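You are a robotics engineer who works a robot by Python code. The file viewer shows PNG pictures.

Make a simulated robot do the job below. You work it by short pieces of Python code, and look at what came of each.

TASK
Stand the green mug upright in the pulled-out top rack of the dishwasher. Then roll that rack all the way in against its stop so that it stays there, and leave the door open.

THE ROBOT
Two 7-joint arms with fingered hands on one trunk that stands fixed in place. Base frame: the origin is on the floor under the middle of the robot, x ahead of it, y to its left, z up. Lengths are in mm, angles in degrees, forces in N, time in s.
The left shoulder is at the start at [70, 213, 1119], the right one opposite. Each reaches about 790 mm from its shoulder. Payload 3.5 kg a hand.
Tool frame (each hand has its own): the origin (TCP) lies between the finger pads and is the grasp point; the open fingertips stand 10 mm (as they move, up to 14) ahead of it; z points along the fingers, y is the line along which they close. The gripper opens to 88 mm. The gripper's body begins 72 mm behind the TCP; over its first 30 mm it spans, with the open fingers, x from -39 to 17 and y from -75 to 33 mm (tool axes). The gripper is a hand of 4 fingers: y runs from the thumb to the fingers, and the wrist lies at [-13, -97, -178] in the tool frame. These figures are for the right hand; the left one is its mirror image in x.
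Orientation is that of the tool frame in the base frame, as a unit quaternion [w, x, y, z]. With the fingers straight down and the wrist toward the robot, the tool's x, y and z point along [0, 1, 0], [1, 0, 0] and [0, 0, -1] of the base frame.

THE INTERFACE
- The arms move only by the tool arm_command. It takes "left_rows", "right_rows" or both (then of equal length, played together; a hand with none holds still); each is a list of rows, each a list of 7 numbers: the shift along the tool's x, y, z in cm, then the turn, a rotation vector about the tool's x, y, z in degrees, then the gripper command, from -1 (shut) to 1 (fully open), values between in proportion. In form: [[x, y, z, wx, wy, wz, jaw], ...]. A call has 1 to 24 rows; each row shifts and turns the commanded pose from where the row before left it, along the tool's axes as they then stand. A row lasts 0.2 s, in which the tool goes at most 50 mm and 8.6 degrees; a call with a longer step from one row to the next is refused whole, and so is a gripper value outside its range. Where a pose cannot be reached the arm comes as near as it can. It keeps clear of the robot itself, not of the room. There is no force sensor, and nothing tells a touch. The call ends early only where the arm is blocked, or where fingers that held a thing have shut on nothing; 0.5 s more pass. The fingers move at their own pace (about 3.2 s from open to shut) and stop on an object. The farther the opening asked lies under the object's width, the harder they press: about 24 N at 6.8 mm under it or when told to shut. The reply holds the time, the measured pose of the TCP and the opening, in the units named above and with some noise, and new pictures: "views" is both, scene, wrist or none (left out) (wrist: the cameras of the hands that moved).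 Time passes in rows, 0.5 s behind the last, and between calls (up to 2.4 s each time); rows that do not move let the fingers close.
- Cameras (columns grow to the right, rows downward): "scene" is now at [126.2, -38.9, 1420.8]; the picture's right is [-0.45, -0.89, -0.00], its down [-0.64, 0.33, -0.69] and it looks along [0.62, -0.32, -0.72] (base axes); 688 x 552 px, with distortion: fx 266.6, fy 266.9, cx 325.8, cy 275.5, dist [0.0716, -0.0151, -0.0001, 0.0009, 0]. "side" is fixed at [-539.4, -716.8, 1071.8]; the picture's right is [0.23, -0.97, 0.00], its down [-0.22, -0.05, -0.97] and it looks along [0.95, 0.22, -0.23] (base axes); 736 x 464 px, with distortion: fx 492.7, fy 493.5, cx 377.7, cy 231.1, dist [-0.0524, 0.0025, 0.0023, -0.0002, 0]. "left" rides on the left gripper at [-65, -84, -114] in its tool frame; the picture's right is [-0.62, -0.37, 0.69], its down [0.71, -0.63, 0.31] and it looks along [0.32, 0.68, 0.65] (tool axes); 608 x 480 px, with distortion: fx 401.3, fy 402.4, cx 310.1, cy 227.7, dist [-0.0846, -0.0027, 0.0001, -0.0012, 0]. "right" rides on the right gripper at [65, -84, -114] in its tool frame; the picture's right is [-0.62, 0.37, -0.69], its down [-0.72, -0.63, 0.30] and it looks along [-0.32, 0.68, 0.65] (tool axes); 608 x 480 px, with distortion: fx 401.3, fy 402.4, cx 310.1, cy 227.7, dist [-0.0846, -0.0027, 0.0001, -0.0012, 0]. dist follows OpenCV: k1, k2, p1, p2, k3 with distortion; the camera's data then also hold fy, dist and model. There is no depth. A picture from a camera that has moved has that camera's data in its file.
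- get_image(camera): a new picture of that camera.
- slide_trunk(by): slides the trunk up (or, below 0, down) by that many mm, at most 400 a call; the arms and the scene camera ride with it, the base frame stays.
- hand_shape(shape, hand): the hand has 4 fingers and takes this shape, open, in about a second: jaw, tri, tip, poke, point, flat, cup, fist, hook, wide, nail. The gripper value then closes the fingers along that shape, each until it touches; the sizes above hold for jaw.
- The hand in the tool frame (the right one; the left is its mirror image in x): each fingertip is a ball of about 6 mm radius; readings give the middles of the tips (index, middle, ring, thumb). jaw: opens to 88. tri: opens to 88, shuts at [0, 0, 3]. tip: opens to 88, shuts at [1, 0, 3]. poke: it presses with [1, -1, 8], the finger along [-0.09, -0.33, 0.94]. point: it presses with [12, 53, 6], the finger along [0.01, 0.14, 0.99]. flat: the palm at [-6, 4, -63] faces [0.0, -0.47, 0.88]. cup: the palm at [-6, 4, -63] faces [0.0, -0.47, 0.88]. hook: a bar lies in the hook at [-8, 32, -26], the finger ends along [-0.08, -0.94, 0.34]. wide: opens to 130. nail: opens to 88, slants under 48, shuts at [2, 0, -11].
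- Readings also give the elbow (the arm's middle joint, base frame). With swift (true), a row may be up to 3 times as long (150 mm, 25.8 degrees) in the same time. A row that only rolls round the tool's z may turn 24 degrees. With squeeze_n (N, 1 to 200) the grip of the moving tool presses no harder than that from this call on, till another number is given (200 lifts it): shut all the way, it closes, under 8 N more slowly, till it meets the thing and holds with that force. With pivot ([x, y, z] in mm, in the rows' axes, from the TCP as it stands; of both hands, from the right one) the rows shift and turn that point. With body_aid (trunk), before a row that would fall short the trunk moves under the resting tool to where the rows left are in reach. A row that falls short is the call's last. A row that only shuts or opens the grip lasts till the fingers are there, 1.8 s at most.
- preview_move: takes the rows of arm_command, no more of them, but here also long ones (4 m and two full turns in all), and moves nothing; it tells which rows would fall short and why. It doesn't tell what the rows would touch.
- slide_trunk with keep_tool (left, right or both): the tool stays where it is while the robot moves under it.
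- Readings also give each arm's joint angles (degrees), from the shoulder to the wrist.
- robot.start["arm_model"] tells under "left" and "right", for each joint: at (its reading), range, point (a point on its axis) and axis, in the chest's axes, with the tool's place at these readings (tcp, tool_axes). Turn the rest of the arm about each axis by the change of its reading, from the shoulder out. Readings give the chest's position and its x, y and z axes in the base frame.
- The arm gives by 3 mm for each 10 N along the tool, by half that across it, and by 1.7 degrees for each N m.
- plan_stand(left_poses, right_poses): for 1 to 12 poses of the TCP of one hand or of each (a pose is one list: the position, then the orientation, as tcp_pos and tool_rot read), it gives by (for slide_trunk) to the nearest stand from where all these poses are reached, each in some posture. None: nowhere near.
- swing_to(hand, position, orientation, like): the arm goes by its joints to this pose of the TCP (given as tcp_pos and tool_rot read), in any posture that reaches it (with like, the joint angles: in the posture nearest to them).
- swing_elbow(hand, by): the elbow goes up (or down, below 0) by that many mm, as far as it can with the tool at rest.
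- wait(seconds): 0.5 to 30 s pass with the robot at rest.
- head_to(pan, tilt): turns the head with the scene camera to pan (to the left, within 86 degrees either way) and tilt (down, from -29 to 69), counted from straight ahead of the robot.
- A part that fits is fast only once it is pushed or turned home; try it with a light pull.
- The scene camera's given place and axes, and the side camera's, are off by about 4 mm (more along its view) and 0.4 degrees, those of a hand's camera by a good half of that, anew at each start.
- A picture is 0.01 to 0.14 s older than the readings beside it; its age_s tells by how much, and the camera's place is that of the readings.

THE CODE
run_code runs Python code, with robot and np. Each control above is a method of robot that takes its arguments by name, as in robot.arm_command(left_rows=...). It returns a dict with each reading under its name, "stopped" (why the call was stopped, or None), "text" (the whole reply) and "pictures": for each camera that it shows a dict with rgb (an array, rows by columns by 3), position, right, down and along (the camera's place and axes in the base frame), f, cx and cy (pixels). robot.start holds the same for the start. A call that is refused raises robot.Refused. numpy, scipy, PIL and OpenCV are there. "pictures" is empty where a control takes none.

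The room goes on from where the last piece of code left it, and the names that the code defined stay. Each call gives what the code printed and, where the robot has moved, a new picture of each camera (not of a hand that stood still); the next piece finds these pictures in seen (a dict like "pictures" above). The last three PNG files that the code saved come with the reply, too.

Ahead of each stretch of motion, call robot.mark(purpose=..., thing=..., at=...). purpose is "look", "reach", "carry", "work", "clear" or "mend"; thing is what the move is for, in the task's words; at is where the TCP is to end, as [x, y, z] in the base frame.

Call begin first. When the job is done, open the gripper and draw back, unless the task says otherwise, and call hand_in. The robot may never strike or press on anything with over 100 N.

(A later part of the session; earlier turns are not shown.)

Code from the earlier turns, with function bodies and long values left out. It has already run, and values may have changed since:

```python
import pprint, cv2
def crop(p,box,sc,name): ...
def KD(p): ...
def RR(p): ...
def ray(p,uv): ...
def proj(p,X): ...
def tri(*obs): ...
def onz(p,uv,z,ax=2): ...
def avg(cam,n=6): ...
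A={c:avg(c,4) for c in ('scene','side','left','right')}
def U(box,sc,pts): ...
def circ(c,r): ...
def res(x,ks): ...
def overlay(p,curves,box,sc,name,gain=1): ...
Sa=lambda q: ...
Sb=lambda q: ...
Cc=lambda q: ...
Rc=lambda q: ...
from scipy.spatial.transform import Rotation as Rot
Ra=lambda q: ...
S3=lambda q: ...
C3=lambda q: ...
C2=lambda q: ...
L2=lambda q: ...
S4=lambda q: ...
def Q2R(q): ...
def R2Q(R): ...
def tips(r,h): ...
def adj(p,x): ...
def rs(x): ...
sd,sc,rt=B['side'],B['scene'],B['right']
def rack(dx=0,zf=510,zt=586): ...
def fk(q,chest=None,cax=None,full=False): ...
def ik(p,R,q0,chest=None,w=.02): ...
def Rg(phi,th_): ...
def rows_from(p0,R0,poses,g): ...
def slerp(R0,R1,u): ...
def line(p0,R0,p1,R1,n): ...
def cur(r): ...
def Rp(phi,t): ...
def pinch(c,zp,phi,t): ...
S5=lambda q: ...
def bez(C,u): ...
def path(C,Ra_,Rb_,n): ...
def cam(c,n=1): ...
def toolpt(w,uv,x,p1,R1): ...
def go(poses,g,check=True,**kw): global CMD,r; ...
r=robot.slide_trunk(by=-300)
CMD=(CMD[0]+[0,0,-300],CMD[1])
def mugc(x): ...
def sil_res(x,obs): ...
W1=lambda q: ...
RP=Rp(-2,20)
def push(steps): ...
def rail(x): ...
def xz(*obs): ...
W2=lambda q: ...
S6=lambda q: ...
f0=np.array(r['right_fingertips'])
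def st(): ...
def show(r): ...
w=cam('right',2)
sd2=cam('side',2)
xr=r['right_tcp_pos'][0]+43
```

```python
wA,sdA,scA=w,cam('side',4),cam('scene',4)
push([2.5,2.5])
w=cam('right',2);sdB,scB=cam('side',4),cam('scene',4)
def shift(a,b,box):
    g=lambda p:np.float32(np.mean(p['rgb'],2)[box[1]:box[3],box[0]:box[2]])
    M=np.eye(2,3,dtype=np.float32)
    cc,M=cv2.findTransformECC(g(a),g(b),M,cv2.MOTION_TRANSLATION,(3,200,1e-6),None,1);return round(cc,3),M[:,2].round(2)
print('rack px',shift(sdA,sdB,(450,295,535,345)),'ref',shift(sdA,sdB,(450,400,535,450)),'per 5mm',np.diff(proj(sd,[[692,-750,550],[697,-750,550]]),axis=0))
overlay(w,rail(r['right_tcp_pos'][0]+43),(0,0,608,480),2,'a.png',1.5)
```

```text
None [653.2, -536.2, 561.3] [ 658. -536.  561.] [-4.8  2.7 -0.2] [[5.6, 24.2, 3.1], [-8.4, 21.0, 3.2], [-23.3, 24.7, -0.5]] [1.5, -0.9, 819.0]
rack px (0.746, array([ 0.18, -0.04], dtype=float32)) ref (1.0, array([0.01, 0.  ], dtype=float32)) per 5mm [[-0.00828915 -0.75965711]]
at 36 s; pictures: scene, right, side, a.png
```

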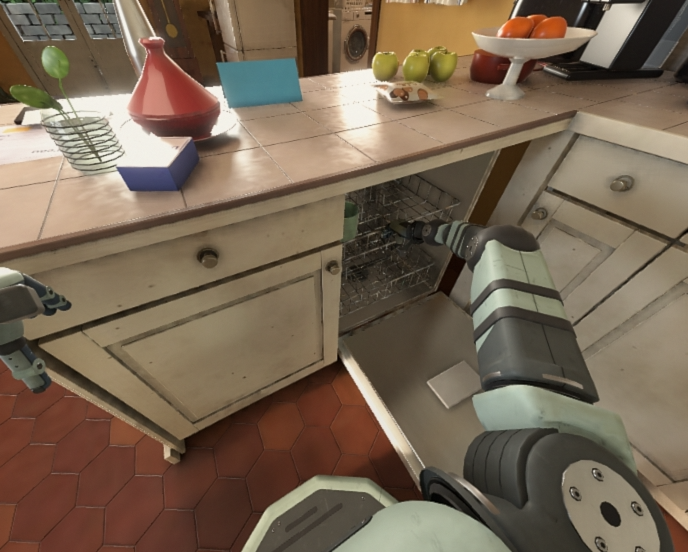

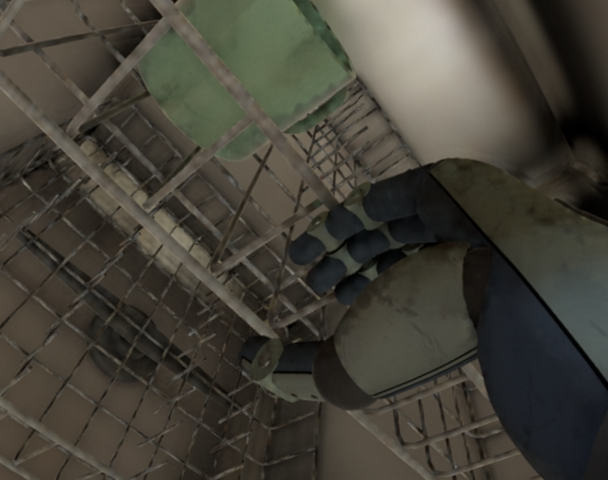

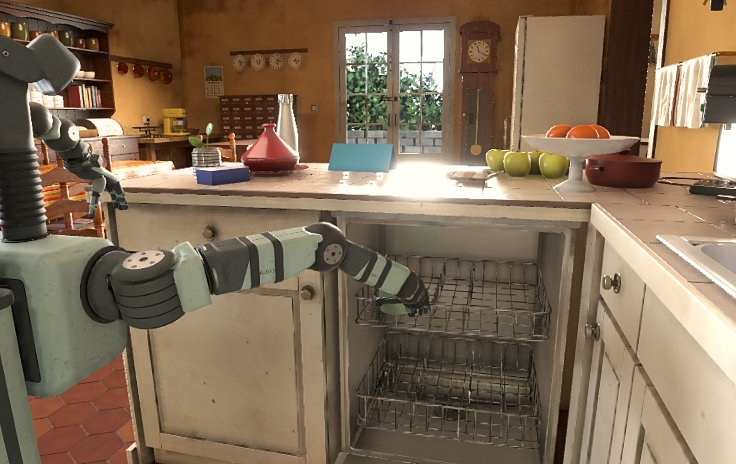

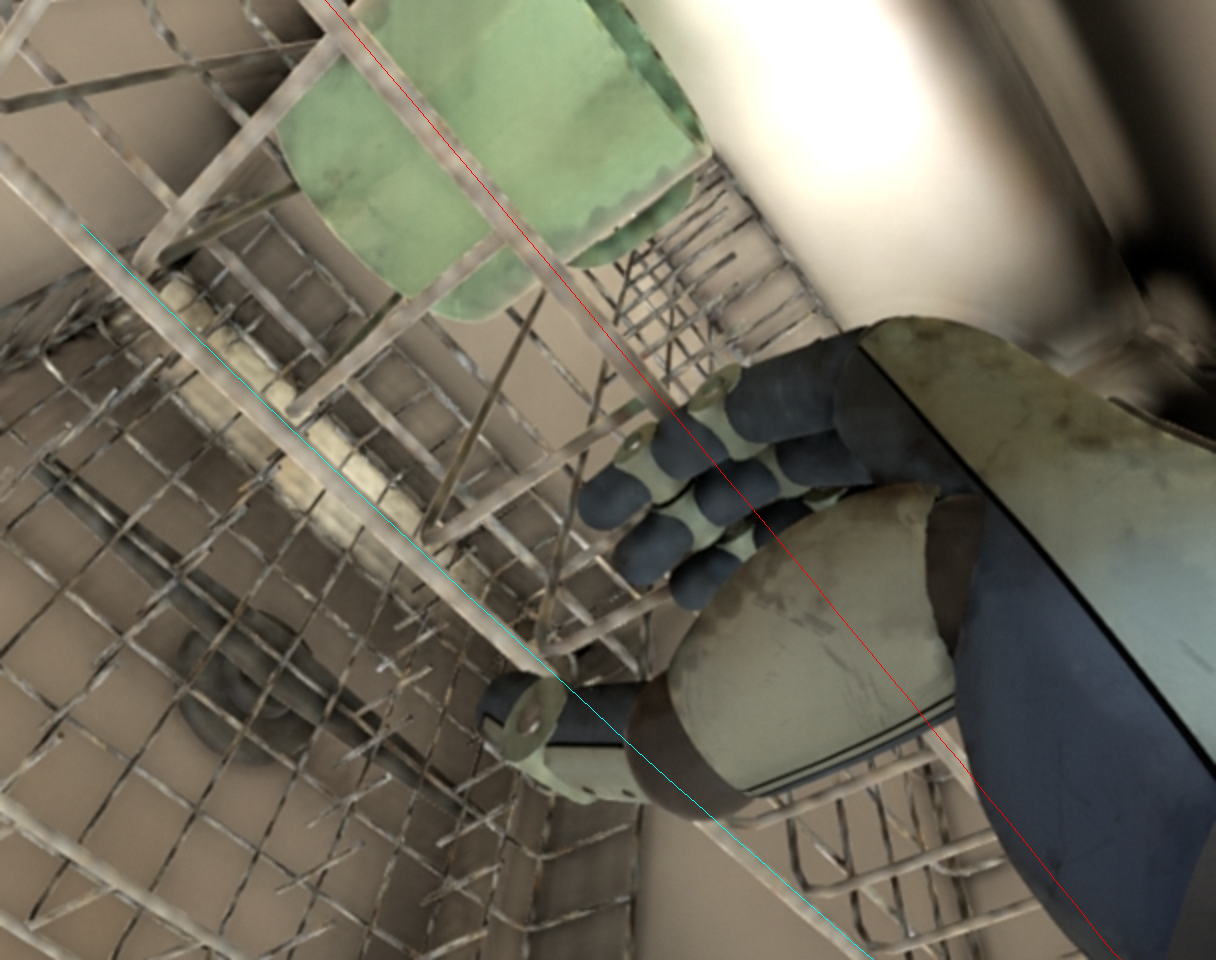

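```python
push([2,2])
w=cam('right',2);sdC,scC=cam('side',4),cam('scene',4)
print('rack px',shift(sdB,sdC,(450,295,535,345)),shift(sdA,sdC,(450,295,535,345)),'back rail',shift(sdA,sdC,(430,250,535,290)))
overlay(w,rail(692),(0,0,608,480),2,'a.png',1.5)
overlay(wA,rail(692),(0,0,608,480),2,'b.png',1.5)
```

```text
None [655.2, -537.0, 562.1] [ 662. -536.  561.] [-6.8   4.7  -0.52] [[5.6, 24.2, 3.1], [-8.3, 19.0, 2.0], [-23.0, 23.5, 0.6]] [1.8, 0.4, 819.0]
rack px (0.997, array([0., 0.], dtype=float32)) (0.74, array([ 0.17, -0.06], dtype=float32)) back rail (0.823, array([ 0.19, -0.09], dtype=float32))
at 37 s; pictures: scene, side, a.png, b.png
```

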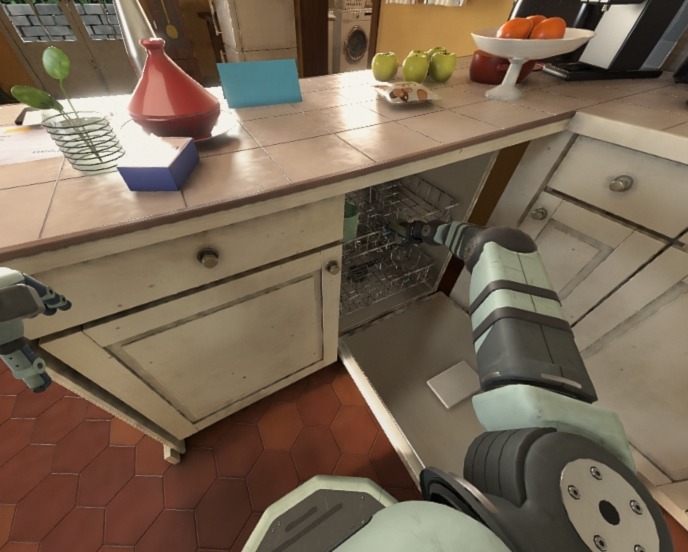

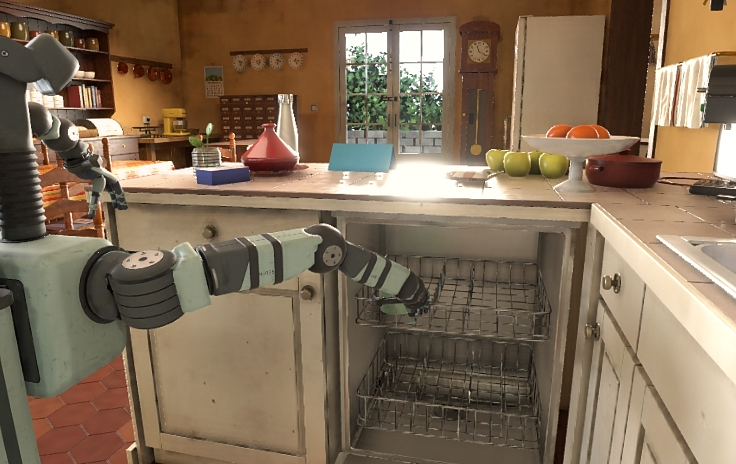

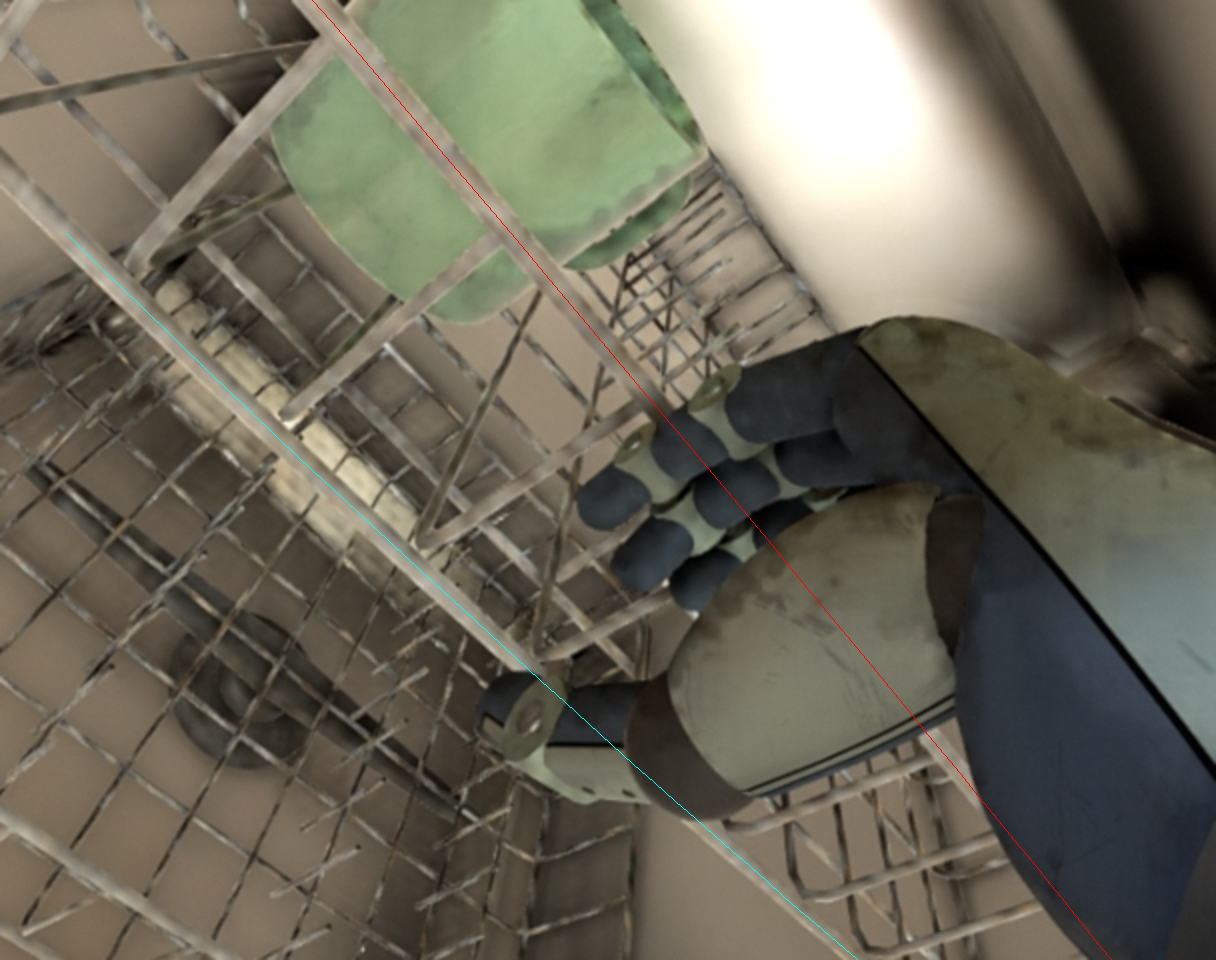

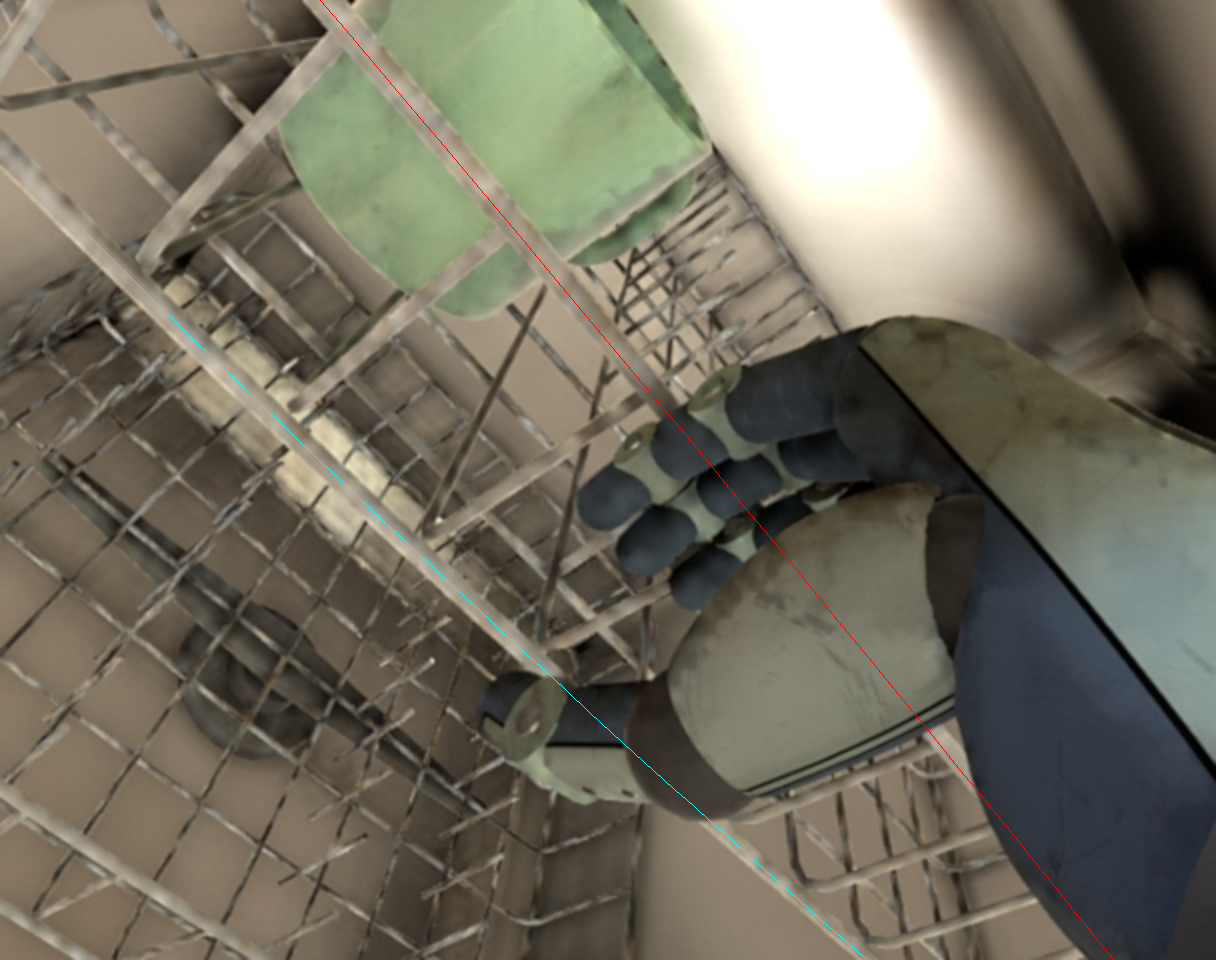

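```python
E=np.array([400,-536,620.])
robot.mark(purpose='clear',thing='top rack',at=[float(v) for v in E])
ps=path([CMD[0],[520,-536,561],E],RP,RP,10)
go(ps,[-.2,-.2,0,.2,.4,.6,.8,1,1,1])
w=cam('right',3);sdD=cam('side',4)
print(r['right_grip_width'],'rack px',shift(sdC,sdD,(450,295,535,345)),'lower rack',shift(sdC,sdD,(450,400,535,450)),'door',shift(A['side'],sdD,(330,440,420,464)))
cv=[rack(396)[0]]+mugc(np.array([816,-455.5,516,0,0]))
overlay(w,cv,(0,0,608,480),2,'a.png',1.5)
overlay(sdD,cv,(320,200,600,464),4.5,'b.png',1.4)
```

```text
None [397.1, -535.8, 620.0] [ 400. -536.  620.] [-2.9  26.3  -0.04] [[4.9, 48.9, 2.6], [-8.4, 50.0, 2.6], [-23.1, 50.8, -0.2]] [1.4, -1.0, 819.1]
87.5 rack px (0.969, array([-0.05, -0.  ], dtype=float32)) lower rack (0.993, array([-0., -0.], dtype=float32)) door (0.987, array([-0.04,  0.  ], dtype=float32))
at 40 s; pictures: scene, right, side, a.png, b.png
```

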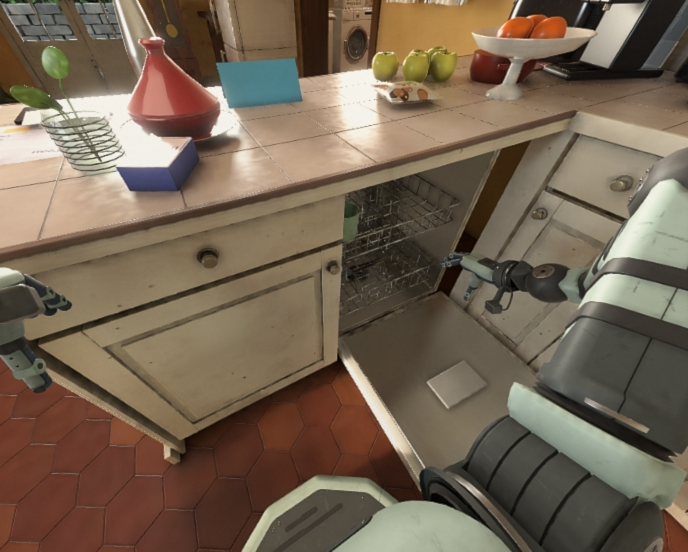

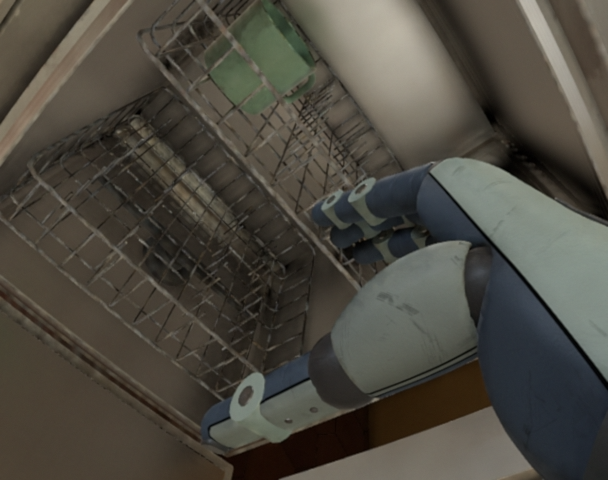

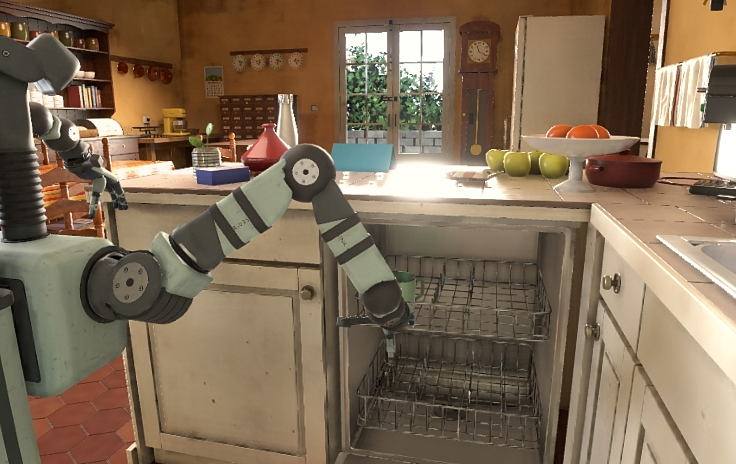

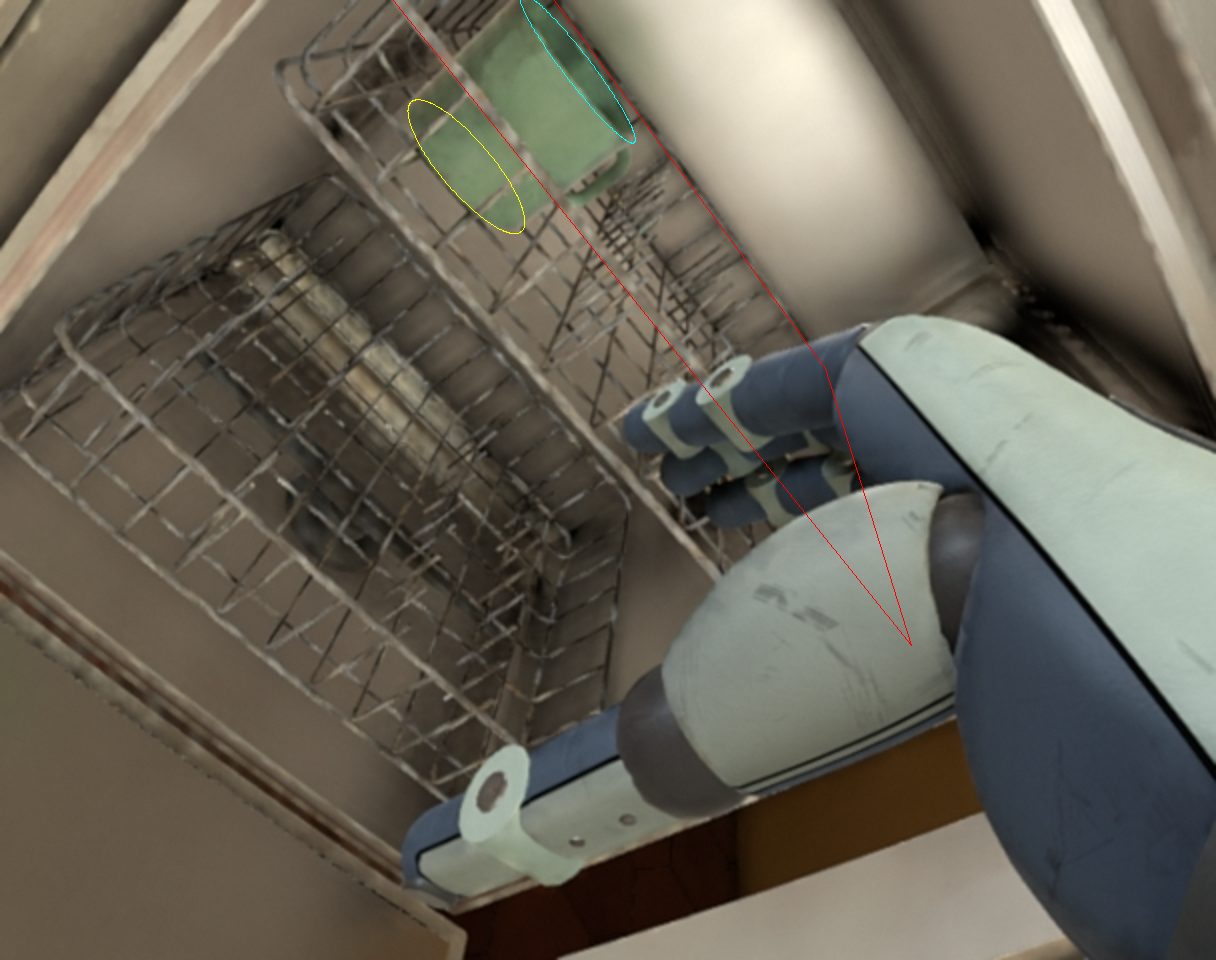

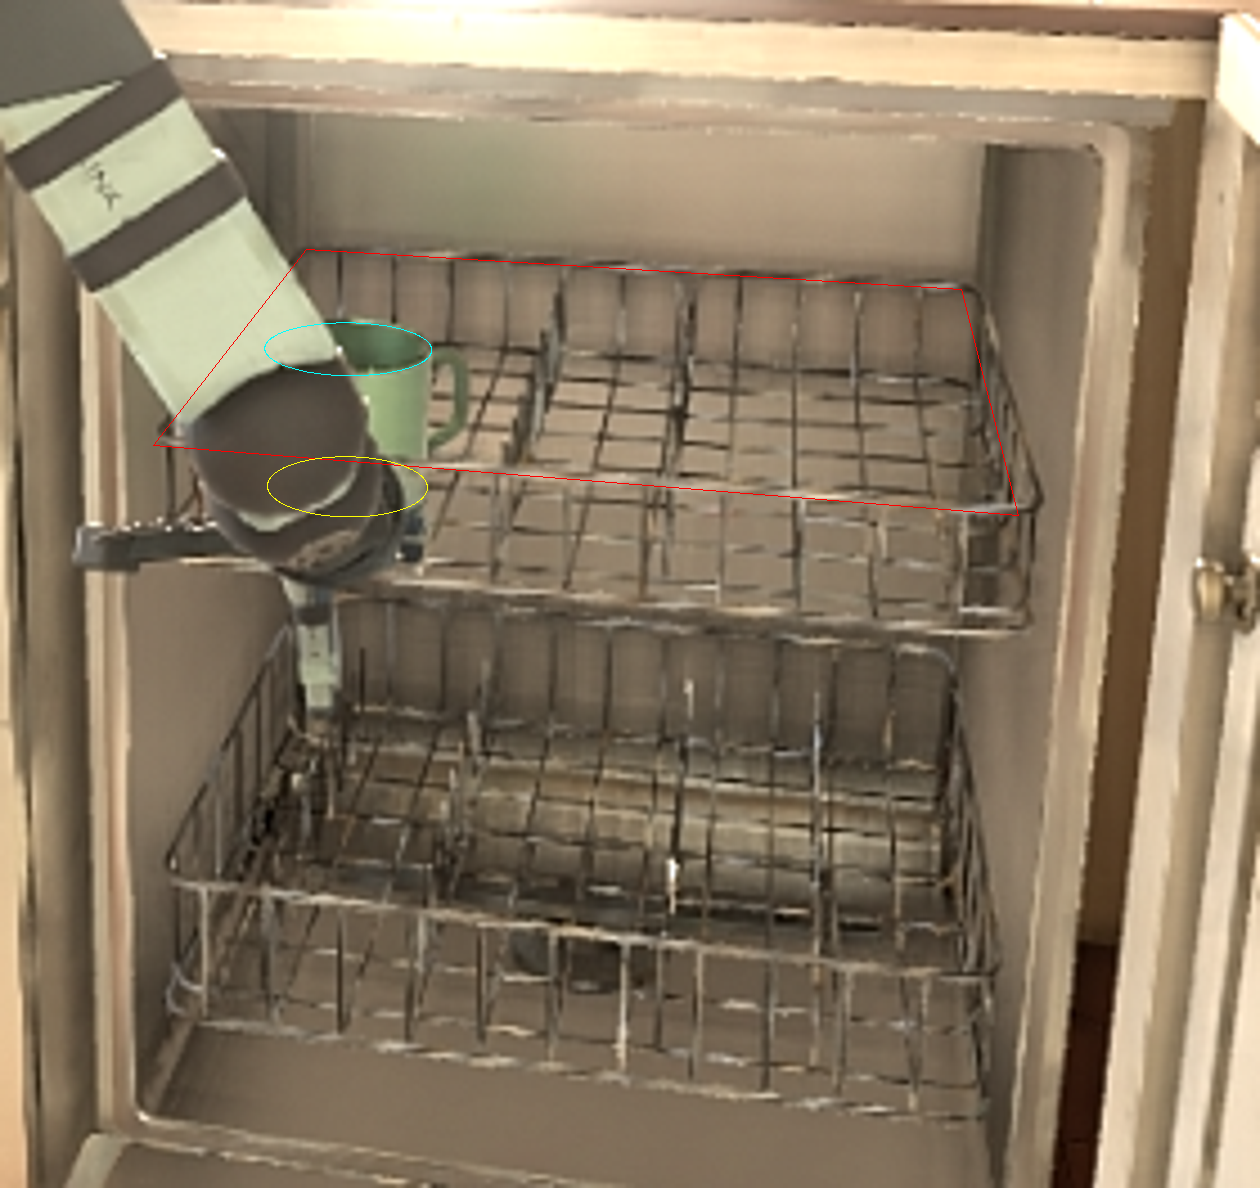

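Request:
hand_in()

```text
Handed in.
```

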